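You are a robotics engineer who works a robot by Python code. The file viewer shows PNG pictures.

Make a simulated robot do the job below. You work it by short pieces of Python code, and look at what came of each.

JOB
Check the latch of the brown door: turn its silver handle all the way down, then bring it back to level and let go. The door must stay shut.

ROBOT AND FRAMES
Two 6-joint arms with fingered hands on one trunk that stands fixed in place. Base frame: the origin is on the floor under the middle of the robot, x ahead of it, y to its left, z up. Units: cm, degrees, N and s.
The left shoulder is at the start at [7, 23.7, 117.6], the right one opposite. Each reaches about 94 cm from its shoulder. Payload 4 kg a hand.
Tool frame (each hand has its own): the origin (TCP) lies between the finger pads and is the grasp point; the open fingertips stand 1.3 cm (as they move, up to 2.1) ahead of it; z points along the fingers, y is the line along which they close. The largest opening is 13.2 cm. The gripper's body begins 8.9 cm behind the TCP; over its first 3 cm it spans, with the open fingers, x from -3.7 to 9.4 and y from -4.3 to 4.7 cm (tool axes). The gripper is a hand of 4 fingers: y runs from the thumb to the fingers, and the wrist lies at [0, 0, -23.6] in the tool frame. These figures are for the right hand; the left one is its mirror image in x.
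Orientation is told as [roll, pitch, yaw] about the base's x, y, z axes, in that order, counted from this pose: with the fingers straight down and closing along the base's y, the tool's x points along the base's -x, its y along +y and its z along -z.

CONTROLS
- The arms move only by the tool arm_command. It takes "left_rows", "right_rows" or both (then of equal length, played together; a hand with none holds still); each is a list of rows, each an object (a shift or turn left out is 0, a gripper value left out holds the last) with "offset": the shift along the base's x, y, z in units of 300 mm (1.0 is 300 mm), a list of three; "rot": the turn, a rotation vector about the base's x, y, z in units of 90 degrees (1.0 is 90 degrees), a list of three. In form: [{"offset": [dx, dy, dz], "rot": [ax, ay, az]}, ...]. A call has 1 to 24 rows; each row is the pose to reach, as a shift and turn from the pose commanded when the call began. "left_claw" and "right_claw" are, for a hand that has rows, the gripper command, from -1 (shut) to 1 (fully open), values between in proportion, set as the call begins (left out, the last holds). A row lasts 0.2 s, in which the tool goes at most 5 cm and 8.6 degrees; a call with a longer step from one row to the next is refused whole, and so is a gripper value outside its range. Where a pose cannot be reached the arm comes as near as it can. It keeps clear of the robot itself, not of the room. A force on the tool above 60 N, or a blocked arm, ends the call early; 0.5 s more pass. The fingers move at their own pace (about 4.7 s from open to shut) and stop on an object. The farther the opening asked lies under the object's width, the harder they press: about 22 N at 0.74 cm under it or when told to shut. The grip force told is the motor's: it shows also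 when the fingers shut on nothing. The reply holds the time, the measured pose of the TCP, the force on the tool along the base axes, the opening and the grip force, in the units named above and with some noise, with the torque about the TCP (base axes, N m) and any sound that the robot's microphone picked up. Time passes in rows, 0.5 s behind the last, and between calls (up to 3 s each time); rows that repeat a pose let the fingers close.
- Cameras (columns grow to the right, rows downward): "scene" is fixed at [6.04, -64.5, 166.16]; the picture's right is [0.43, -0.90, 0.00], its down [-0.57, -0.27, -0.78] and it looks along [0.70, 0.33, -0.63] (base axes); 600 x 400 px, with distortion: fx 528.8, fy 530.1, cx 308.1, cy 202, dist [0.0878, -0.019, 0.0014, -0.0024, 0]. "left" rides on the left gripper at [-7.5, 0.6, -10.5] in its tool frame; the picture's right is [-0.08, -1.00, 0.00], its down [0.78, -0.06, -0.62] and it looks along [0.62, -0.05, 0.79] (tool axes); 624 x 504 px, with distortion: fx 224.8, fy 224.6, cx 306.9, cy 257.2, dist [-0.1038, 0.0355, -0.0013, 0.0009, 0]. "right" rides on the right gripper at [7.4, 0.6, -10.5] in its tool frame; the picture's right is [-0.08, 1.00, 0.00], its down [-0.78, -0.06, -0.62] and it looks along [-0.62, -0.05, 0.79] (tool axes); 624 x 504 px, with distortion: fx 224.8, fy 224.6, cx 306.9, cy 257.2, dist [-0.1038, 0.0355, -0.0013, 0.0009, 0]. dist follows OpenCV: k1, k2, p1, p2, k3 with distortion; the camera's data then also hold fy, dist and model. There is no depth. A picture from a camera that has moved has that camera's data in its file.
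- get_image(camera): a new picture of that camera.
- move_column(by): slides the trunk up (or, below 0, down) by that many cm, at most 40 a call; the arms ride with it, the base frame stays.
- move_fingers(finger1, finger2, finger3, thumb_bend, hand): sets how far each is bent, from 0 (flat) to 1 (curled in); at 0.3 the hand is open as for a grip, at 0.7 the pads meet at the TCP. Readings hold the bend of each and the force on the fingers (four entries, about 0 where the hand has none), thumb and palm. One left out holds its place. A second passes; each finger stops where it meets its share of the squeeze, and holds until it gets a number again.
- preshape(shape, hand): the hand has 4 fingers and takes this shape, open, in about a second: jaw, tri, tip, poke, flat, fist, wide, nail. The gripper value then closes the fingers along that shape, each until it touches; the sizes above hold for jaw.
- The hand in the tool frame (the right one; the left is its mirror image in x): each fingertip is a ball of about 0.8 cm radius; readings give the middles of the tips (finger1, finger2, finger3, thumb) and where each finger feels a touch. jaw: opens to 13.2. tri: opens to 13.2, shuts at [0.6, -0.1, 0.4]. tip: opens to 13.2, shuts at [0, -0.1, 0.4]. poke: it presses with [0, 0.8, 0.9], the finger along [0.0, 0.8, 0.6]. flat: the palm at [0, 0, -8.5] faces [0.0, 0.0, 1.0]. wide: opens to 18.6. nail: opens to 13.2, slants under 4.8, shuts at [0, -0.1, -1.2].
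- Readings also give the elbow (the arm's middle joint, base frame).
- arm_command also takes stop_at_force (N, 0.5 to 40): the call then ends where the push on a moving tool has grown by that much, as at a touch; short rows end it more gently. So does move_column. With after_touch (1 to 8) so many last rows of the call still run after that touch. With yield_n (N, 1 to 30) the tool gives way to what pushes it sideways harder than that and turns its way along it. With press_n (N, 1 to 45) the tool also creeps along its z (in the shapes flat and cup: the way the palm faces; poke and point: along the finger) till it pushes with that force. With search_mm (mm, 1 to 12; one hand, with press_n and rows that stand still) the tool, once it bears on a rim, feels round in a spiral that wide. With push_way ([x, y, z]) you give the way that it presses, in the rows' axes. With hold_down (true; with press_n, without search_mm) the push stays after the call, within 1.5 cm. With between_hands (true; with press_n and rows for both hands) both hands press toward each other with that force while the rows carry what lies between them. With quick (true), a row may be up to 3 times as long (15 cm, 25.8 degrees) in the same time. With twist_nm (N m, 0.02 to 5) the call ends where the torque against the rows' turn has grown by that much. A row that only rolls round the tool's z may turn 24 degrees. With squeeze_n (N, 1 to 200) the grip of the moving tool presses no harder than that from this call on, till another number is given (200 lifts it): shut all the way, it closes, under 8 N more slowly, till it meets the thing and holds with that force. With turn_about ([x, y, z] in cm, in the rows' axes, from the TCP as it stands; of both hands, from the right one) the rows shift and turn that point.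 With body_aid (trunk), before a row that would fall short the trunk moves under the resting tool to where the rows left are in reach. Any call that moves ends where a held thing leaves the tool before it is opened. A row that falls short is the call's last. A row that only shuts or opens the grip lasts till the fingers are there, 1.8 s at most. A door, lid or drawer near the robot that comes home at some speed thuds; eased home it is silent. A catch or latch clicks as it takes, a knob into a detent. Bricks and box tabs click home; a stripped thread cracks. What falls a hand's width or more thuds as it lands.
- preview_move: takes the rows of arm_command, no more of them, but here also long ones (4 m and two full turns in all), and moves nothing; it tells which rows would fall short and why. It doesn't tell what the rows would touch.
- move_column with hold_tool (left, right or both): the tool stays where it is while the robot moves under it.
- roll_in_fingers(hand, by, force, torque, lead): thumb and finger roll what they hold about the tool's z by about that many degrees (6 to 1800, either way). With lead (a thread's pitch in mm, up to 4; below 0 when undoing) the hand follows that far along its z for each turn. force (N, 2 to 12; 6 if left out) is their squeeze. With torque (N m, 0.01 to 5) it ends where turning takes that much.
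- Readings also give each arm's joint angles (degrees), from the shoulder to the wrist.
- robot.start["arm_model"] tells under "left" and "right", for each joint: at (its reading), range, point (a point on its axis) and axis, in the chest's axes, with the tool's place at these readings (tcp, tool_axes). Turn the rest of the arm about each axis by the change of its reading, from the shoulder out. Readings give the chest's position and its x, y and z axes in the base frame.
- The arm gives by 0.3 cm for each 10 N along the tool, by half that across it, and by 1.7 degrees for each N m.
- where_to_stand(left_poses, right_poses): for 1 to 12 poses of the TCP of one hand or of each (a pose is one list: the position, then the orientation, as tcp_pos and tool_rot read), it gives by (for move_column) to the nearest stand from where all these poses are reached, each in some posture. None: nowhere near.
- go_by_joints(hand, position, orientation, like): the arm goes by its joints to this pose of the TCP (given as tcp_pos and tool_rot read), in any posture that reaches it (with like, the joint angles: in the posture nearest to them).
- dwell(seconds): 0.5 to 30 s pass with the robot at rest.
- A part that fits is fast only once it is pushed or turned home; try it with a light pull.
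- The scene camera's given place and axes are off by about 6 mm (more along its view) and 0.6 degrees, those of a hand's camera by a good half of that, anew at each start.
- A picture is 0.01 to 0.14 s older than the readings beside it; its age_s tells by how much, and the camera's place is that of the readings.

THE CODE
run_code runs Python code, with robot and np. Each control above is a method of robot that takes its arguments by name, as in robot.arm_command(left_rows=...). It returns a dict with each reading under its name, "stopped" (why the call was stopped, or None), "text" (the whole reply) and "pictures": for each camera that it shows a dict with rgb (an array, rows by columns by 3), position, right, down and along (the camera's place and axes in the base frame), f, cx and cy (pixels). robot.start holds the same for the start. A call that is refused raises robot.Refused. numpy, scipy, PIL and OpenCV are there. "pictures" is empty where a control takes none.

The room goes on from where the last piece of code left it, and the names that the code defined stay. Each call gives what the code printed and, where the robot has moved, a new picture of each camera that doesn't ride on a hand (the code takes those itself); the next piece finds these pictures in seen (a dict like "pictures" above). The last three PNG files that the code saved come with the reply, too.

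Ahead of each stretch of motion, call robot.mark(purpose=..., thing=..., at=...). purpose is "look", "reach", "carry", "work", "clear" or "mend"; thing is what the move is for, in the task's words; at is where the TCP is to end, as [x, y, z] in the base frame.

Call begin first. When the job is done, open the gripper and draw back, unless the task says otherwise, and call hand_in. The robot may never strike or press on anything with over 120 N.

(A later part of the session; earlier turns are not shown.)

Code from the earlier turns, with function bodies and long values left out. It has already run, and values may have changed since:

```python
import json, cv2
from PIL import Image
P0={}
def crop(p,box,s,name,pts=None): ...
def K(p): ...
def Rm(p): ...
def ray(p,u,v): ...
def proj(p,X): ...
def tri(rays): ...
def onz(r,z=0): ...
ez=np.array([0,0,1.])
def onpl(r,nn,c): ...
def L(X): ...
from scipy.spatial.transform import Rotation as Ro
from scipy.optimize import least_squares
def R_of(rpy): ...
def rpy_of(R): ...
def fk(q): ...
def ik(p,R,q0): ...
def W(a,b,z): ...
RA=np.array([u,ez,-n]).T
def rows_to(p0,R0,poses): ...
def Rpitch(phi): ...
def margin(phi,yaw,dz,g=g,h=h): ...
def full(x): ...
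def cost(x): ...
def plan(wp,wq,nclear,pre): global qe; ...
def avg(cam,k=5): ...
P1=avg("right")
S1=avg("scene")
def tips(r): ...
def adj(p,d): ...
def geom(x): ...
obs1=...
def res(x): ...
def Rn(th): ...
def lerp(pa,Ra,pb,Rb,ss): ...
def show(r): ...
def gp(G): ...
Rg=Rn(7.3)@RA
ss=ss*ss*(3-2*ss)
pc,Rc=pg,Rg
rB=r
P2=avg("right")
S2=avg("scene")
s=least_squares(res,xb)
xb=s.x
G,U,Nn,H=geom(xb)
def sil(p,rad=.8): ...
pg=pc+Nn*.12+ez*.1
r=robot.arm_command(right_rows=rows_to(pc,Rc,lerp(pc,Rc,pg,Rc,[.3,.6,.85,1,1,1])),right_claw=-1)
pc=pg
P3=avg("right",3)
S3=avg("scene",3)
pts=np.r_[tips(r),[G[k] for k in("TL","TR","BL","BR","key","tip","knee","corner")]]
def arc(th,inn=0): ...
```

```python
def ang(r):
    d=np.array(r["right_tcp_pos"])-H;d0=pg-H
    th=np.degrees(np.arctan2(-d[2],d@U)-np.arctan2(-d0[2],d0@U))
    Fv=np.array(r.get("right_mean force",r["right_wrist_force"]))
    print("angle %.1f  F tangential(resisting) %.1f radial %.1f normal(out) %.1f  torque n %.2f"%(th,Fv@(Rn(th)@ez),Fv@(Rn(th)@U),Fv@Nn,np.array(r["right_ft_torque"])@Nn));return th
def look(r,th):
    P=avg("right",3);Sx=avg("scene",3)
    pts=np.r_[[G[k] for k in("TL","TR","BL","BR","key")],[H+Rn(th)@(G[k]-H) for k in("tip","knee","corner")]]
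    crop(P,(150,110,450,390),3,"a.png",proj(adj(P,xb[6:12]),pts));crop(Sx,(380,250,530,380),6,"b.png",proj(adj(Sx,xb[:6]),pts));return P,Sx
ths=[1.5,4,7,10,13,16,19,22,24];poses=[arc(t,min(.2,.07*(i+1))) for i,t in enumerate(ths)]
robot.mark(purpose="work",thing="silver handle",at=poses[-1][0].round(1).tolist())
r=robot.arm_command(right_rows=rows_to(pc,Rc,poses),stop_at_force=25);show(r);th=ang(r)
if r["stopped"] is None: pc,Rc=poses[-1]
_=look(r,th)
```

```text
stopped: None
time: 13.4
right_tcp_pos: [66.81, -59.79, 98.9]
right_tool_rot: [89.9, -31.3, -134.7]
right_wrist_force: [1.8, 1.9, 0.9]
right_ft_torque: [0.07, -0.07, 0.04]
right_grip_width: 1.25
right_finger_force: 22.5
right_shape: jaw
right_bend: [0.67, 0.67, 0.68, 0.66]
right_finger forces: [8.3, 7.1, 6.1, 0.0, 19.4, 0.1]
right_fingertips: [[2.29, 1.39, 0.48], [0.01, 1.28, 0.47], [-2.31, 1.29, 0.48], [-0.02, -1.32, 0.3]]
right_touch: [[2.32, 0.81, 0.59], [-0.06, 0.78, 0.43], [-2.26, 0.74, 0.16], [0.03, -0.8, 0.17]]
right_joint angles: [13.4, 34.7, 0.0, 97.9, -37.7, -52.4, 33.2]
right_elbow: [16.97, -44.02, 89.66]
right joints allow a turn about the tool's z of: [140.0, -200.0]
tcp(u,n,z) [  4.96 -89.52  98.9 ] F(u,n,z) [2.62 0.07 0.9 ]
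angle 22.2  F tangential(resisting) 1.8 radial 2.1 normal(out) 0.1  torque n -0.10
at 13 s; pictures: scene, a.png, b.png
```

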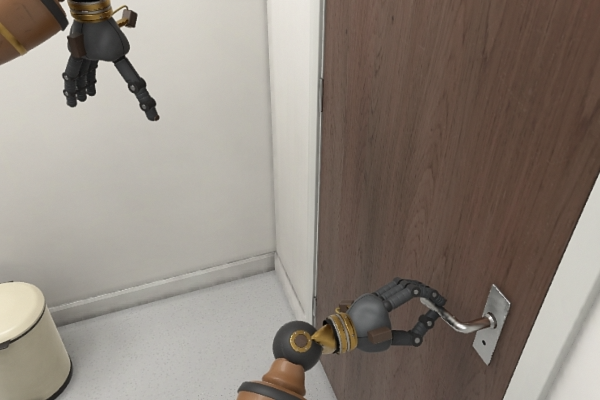

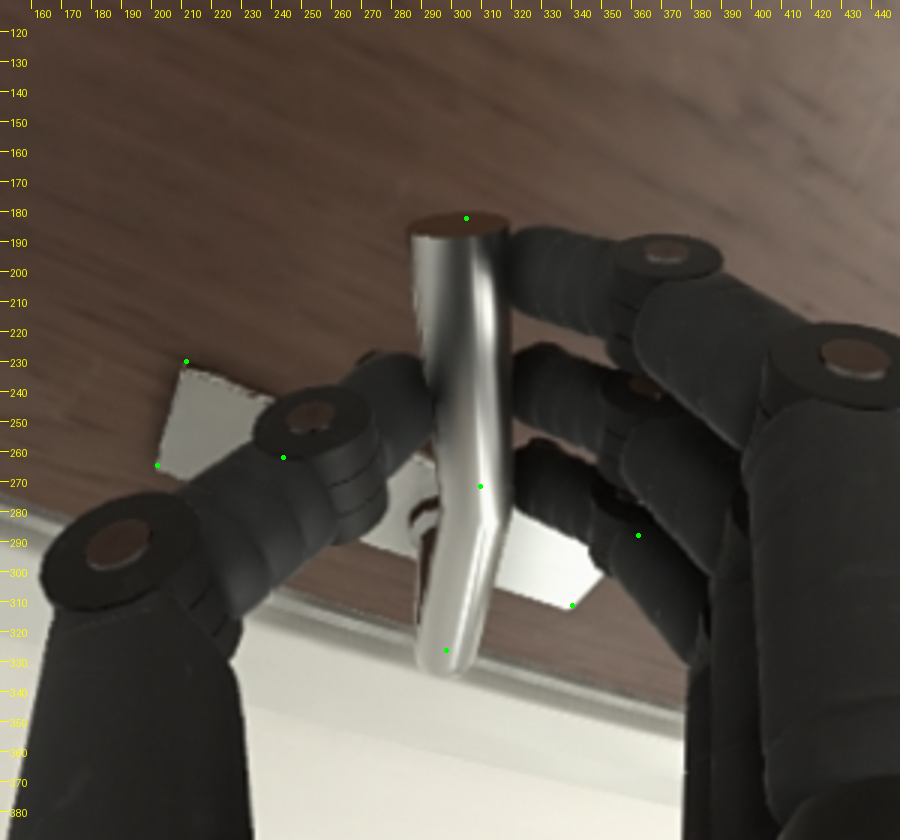

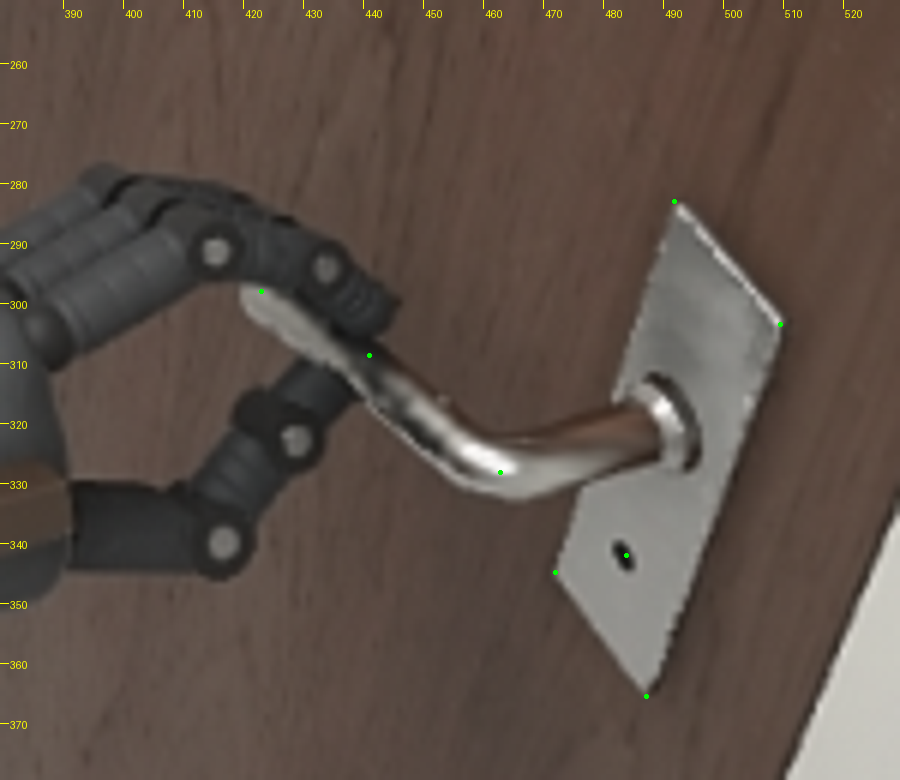

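```python
ths=24+2*np.arange(1,25);poses=[arc(t,.25) for t in ths]
robot.mark(purpose="work",thing="silver handle",at=arc(45,.25)[0].round(1).tolist())
r=robot.arm_command(right_rows=rows_to(pc,Rc,poses),stop_at_force=10);show(r);th=ang(r);rD=r
if r["stopped"] is None: pc,Rc=poses[-1]
PD,SD=look(r,th)
```

```text
stopped: stopped in row 13 (right hand): the force on the tool changed by as much as was asked; the commanded pose now lies on the row's line, as far along as the tool got
time: 16.5
right_tcp_pos: [65.68, -60.79, 96.66]
right_tool_rot: [90.4, -52.7, -134.7]
right_wrist_force: [0.4, -0.1, 1.1]
right_ft_torque: [0.18, -0.15, 0.05]
right_grip_width: 1.32
right_finger_force: 22.6
right_shape: jaw
right_bend: [0.65, 0.67, 0.68, 0.66]
right_finger forces: [9.9, 7.9, 5.0, 0.0, 20.6, 0.0]
right_fingertips: [[2.27, 1.56, 0.54], [-0.05, 1.35, 0.54], [-2.38, 1.16, 0.37], [0.03, -1.34, 0.17]]
right_touch: [[2.24, 1.06, 0.57], [0.13, 0.96, 0.28], [-2.18, 0.66, 0.2], [0.01, -0.69, 0.21]]
right_joint angles: [10.2, 36.3, 0.0, 96.8, -39.7, -50.5, 17.0]
right_elbow: [15.05, -44.7, 89.72]
right joints allow a turn about the tool's z of: [150.0, -190.0]
stopped in row 13 (right hand): the force on the tool changed by as much as was asked; the commanded pose now lies on the row's line, as far along as the tool got
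tcp(u,n,z) [  3.46 -89.43  96.66] F(u,n,z) [ 0.21 -0.35  1.1 ]
angle 41.1  F tangential(resisting) 1.0 radial -0.6 normal(out) -0.4  torque n -0.23
at 16 s; pictures: scene, a.png, b.png
```

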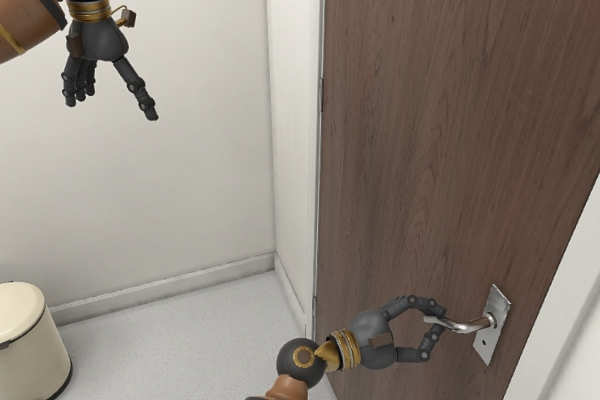

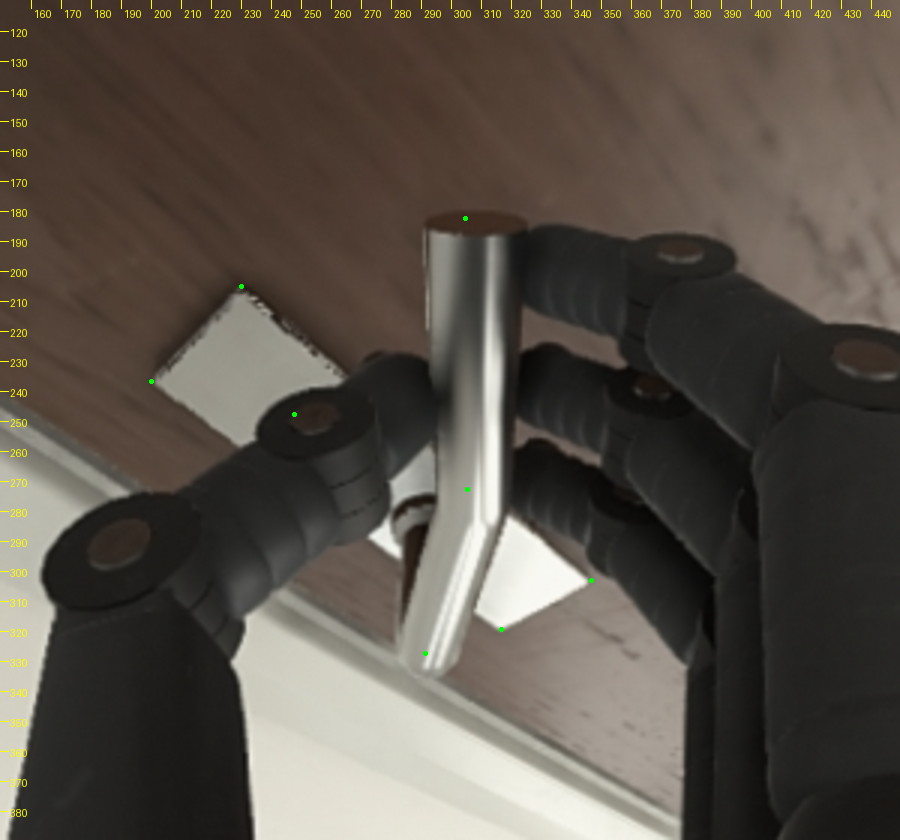

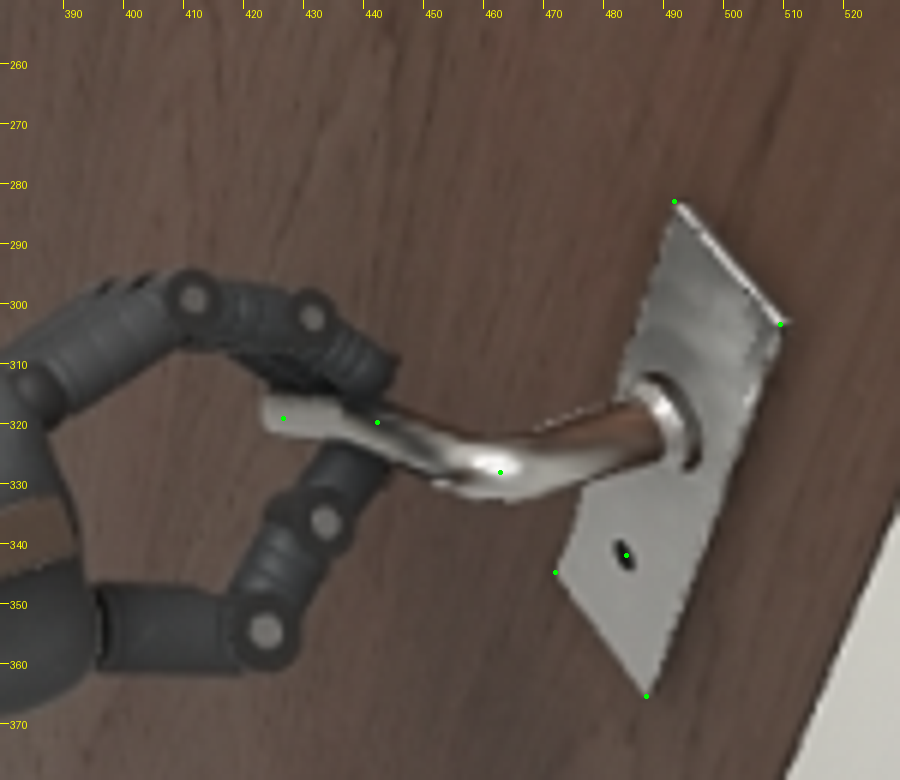

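```python
pc=np.array(rD["right_tcp_pos"]);Rc=R_of(rD["right_tool_rot"]);pD=pc.copy()
poses=[(H+Rn(d)@(pD-H)-Nn*.02*d,Rc) for d in (1.3,2.7,4,5,5,5)]
robot.mark(purpose="work",thing="silver handle",at=poses[-1][0].round(1).tolist())
r=robot.arm_command(right_rows=rows_to(pc,Rc,poses),stop_at_force=30);show(r);th=ang(r);rE=r
if r["stopped"] is None: pc,Rc=poses[-1]
PE,SE=look(r,41.1)
```

```text
stopped: None
time: 18.2
right_tcp_pos: [65.6, -60.87, 96.63]
right_tool_rot: [91.1, -52.7, -134.9]
right_wrist_force: [12.3, 10.3, 8.1]
right_mean force: [8.84, 7.75, 8.56]
right_ft_torque: [0.16, -0.13, 0.14]
right_grip_width: 1.29
right_finger_force: 21.6
right_shape: jaw
right_bend: [0.64, 0.65, 0.67, 0.67]
right_finger forces: [12.6, 10.1, 6.6, 0.0, 14.3, 0.0]
right_fingertips: [[2.26, 1.78, 0.69], [0.0, 1.61, 0.53], [-2.31, 1.3, 0.48], [0.05, -1.19, 0.14]]
right_touch: [[2.31, 1.22, 0.48], [0.08, 1.02, 0.33], [-2.2, 0.78, 0.36], [-0.02, -0.47, 0.26]]
right_joint angles: [9.8, 36.6, 0.0, 96.6, -40.1, -49.6, 18.2]
right_elbow: [14.99, -45.07, 89.94]
right joints allow a turn about the tool's z of: [150.0, -190.0]
tcp(u,n,z) [  3.34 -89.43  96.63] F(u,n,z) [15.98 -1.41  8.1 ]
angle 41.7  F tangential(resisting) 14.2 radial 3.1 normal(out) -0.8  torque n -0.21
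at 18 s; pictures: scene, a.png, b.png
```

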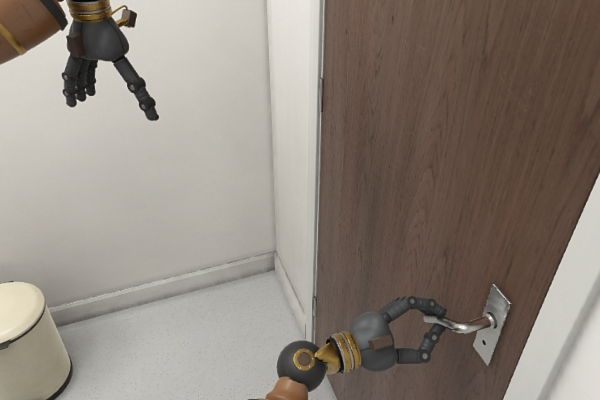

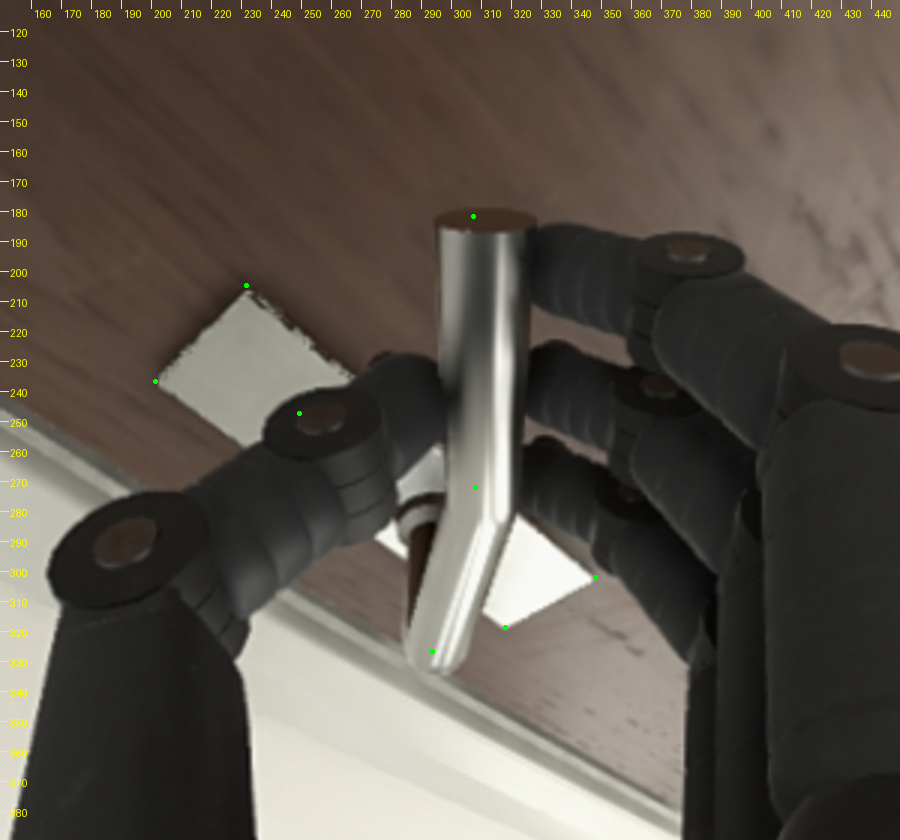

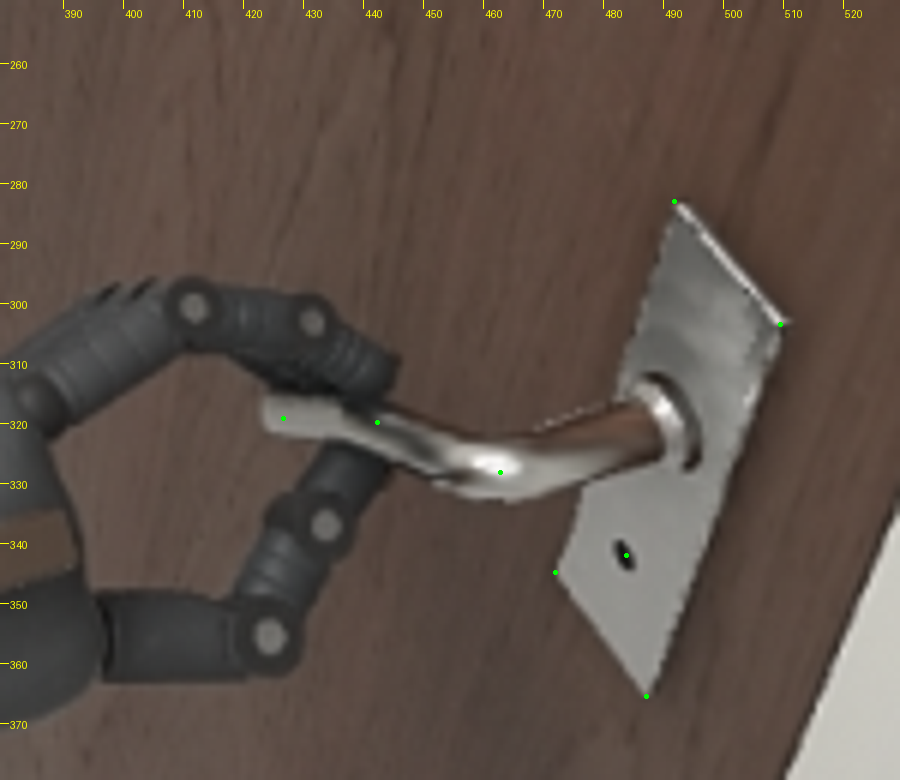

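```python
ths=[44,40.5,36.5,32,27.5,23,18.5,14,10,6.5,3.5,1.5,.3,0]
d0=pc-arc(46.1,.2)[0];print(L(d0))
poses=[(arc(t,.2)[0]+d0*t/46.1,arc(t)[1]) for t in ths]
robot.mark(purpose="work",thing="silver handle",at=poses[-1][0].round(1).tolist())
r=robot.arm_command(right_rows=rows_to(pc,Rc,poses));show(r);th=ang(r);rF=r
if r["stopped"] is None: pc,Rc=poses[-1]
PF,SF=look(r,0)
```

```text
[-0.05 -0.03  0.06]
stopped: None
time: 21.3
right_tcp_pos: [67.08, -59.5, 101.94]
right_tool_rot: [89.8, -8.0, -135.0]
right_wrist_force: [0.7, 2.5, 0.5]
right_ft_torque: [-0.08, -0.02, 0.08]
right_grip_width: 1.39
right_finger_force: 22.0
right_shape: jaw
right_bend: [0.66, 0.66, 0.67, 0.67]
right_finger forces: [6.6, 6.8, 6.8, 0.0, 20.6, 0.0]
right_fingertips: [[2.32, 1.49, 0.53], [0.01, 1.49, 0.54], [-2.35, 1.35, 0.59], [0.04, -1.24, 0.22]]
right_touch: [[2.31, 0.87, 0.36], [-0.01, 0.98, 0.34], [-2.28, 0.94, 0.15], [-0.08, -0.57, 0.17]]
right_joint angles: [16.2, 35.2, 0.0, 99.8, -34.3, -55.2, 52.2]
right_elbow: [18.23, -44.53, 90.41]
right joints allow a turn about the tool's z of: [120.0, -220.0]
heard: thud
tcp(u,n,z) [  5.36 -89.51 101.94] F(u,n,z) [2.26 1.27 0.5 ]
angle 0.8  F tangential(resisting) 0.5 radial 2.3 normal(out) 1.3  torque n 0.04
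at 21 s; pictures: scene, a.png, b.png
```

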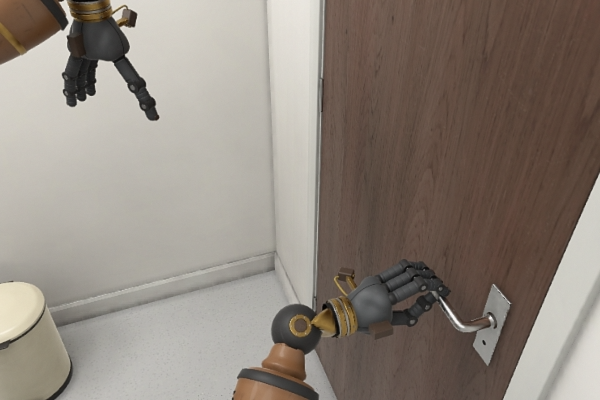

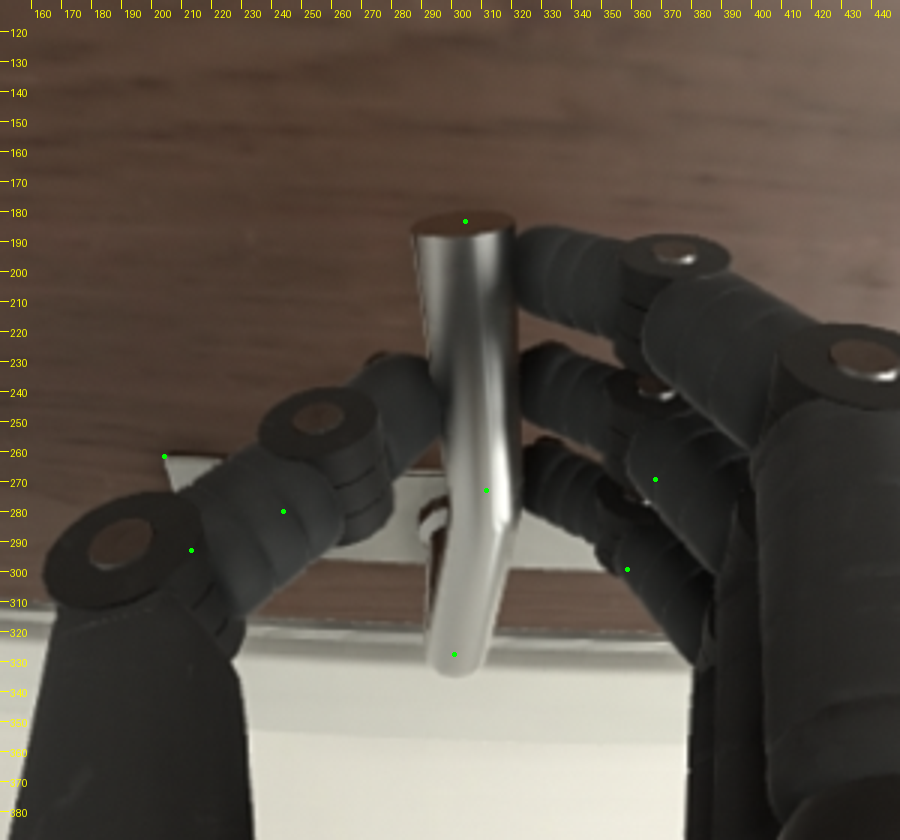

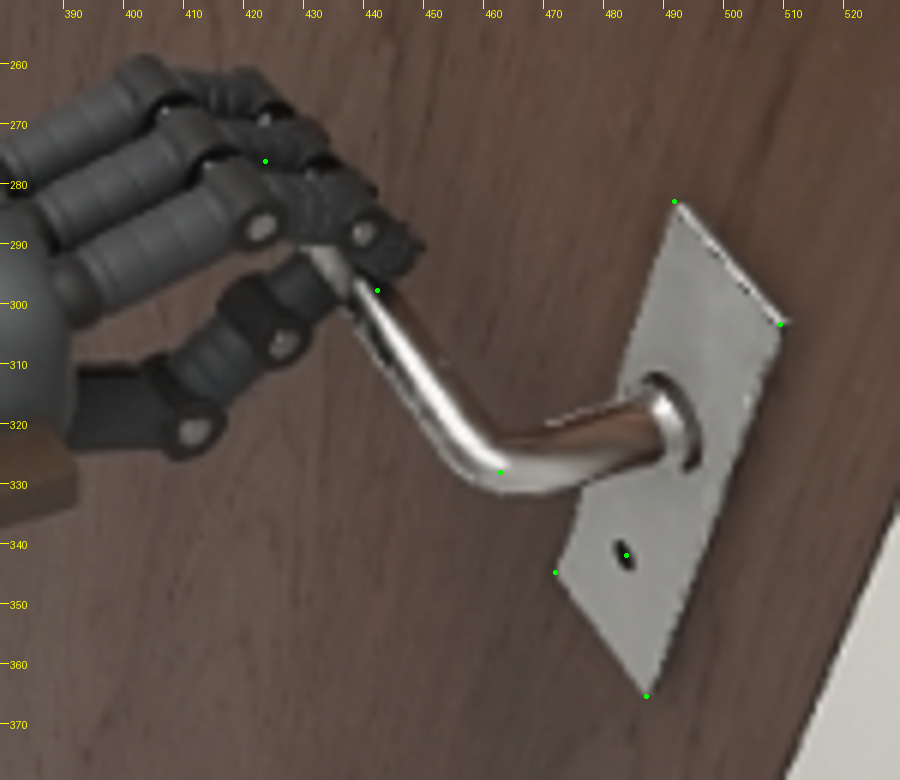

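```python
pe=pc+Nn*15
ss=np.linspace(0,1,9)[1:];ss=np.r_[0,0,0,0,ss*ss*(3-2*ss)]
rows=rows_to(pc,Rc,lerp(pc,Rc,pe,Rc,ss))
pv=robot.preview_move(right_rows=rows)["text"];print(pv)
if pv.startswith("every row"):
    robot.mark(purpose="clear",thing="silver handle",at=pe.round(1).tolist())
    r=robot.arm_command(right_rows=rows,right_claw=1);show(r);pc=pe
    PG=avg("right",3);SG=avg("scene");LG=avg("left",3)
    a=np.concatenate([S1["rgb"][250:400,400:560],SG["rgb"][250:400,400:560]],1);Image.fromarray(a).resize((1280,600),Image.BICUBIC).save("a.png")
    crop(PG,(150,60,450,330),3,"b.png",proj(adj(PG,xb[6:12]),[G[k] for k in("TL","TR","BL","BR","key","tip","knee","corner")]))
    Image.fromarray(np.concatenate([P0["left"]["rgb"],LG["rgb"]],1)).save("c.png")
    gr=lambda p,b:cv2.cvtColor(p["rgb"],cv2.COLOR_RGB2GRAY)[b[1]:b[3],b[0]:b[2]].astype(np.float32)
    for nm,b in(("plate",(465,275,520,372)),("lever tip",(412,264,450,305))):
        print(nm,cv2.findTransformECC(gr(S1,b),gr(SG,b),np.eye(2,3,dtype=np.float32),cv2.MOTION_TRANSLATION)[1][:,2])
```

```text
every row is in reach
right fingertips at the last pose, as now bent (base frame): [[58.7, -47.6, 103.1], [57.0, -49.2, 103.4], [55.4, -50.8, 103.6], [56.6, -49.2, 100.6]]
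stopped: None
time: 25.8
right_tcp_pos: [56.36, -48.85, 101.75]
right_tool_rot: [89.9, -7.3, -135.0]
right_wrist_force: [-0.6, 0.5, -0.4]
right_ft_torque: [0.0, 0.01, 0.0]
right_grip_width: 13.1
right_finger_force: 0.0
right_shape: jaw
right_bend: [0.3, 0.3, 0.3, 0.3]
right_finger forces: [0.1, 0.0, 0.0, 0.0, 0.1, 0.0]
right_fingertips: [[2.35, 7.42, 0.53], [0.02, 7.43, 0.54], [-2.38, 7.39, 0.45], [-0.01, -7.56, 0.28]]
right_joint angles: [0.7, 27.6, 0.0, 126.3, -42.1, -68.4, 47.5]
right_elbow: [10.55, -40.38, 85.96]
right joints allow a turn about the tool's z of: [120.0, -220.0]
tcp(u,n,z) [  5.31 -74.39 101.75] F(u,n,z) [-0.07  0.78 -0.4 ]
plate [0.00204468 0.01703473]
lever tip [-0.0030494 -0.0012804]
at 26 s; pictures: scene, a.png, b.png, c.png
```

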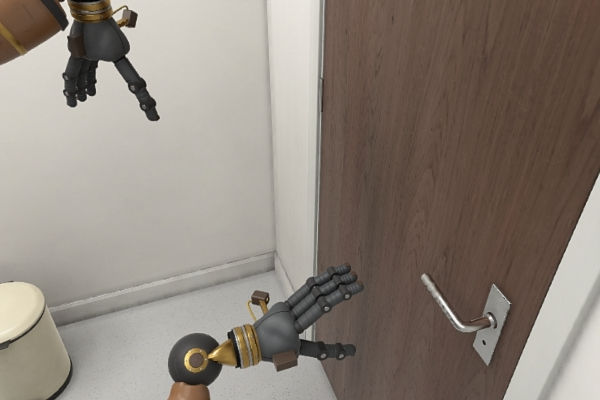

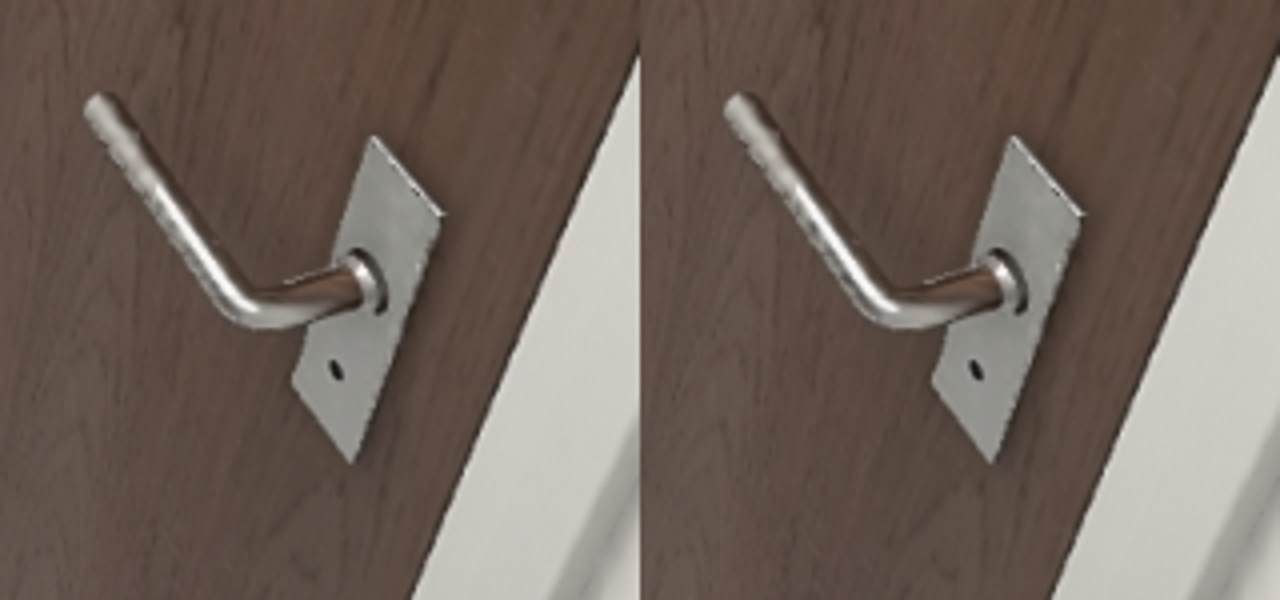

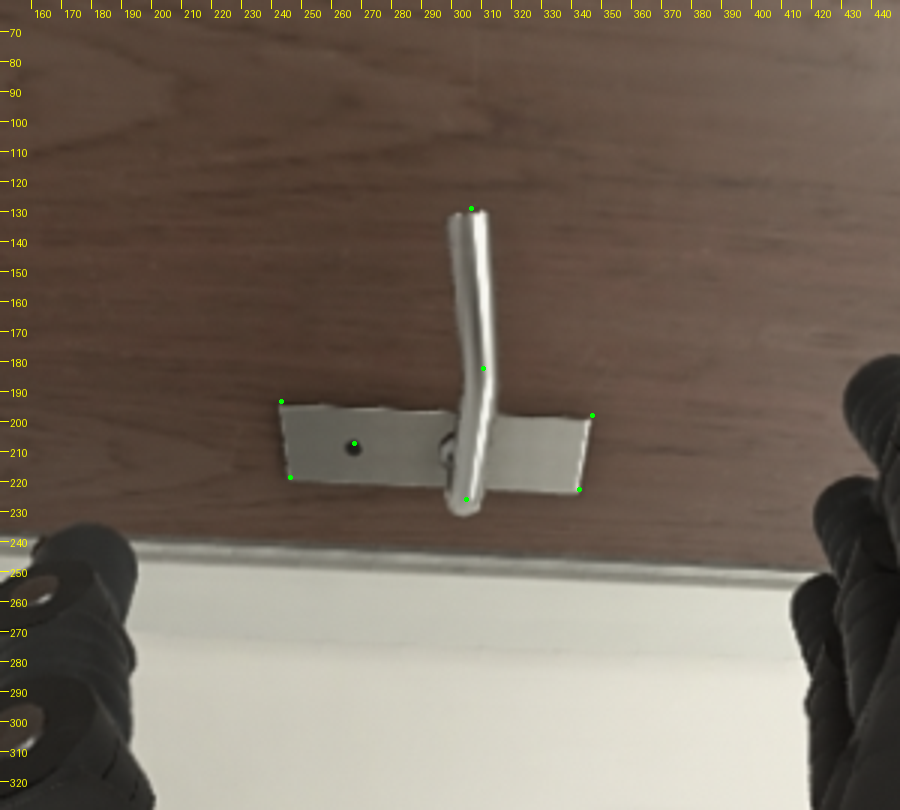

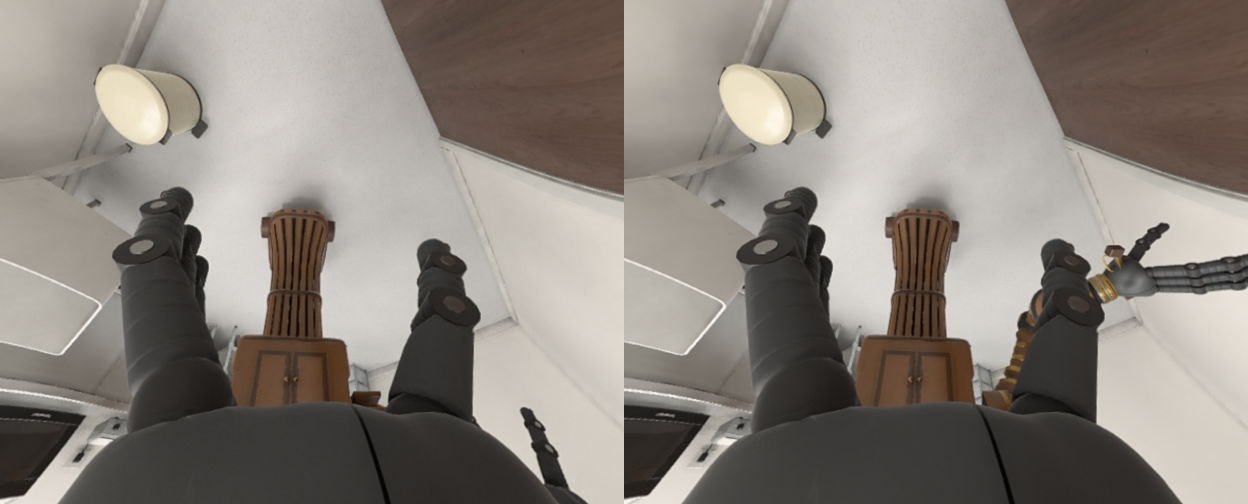

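Request:
hand_in()

```text
Handed in.
```

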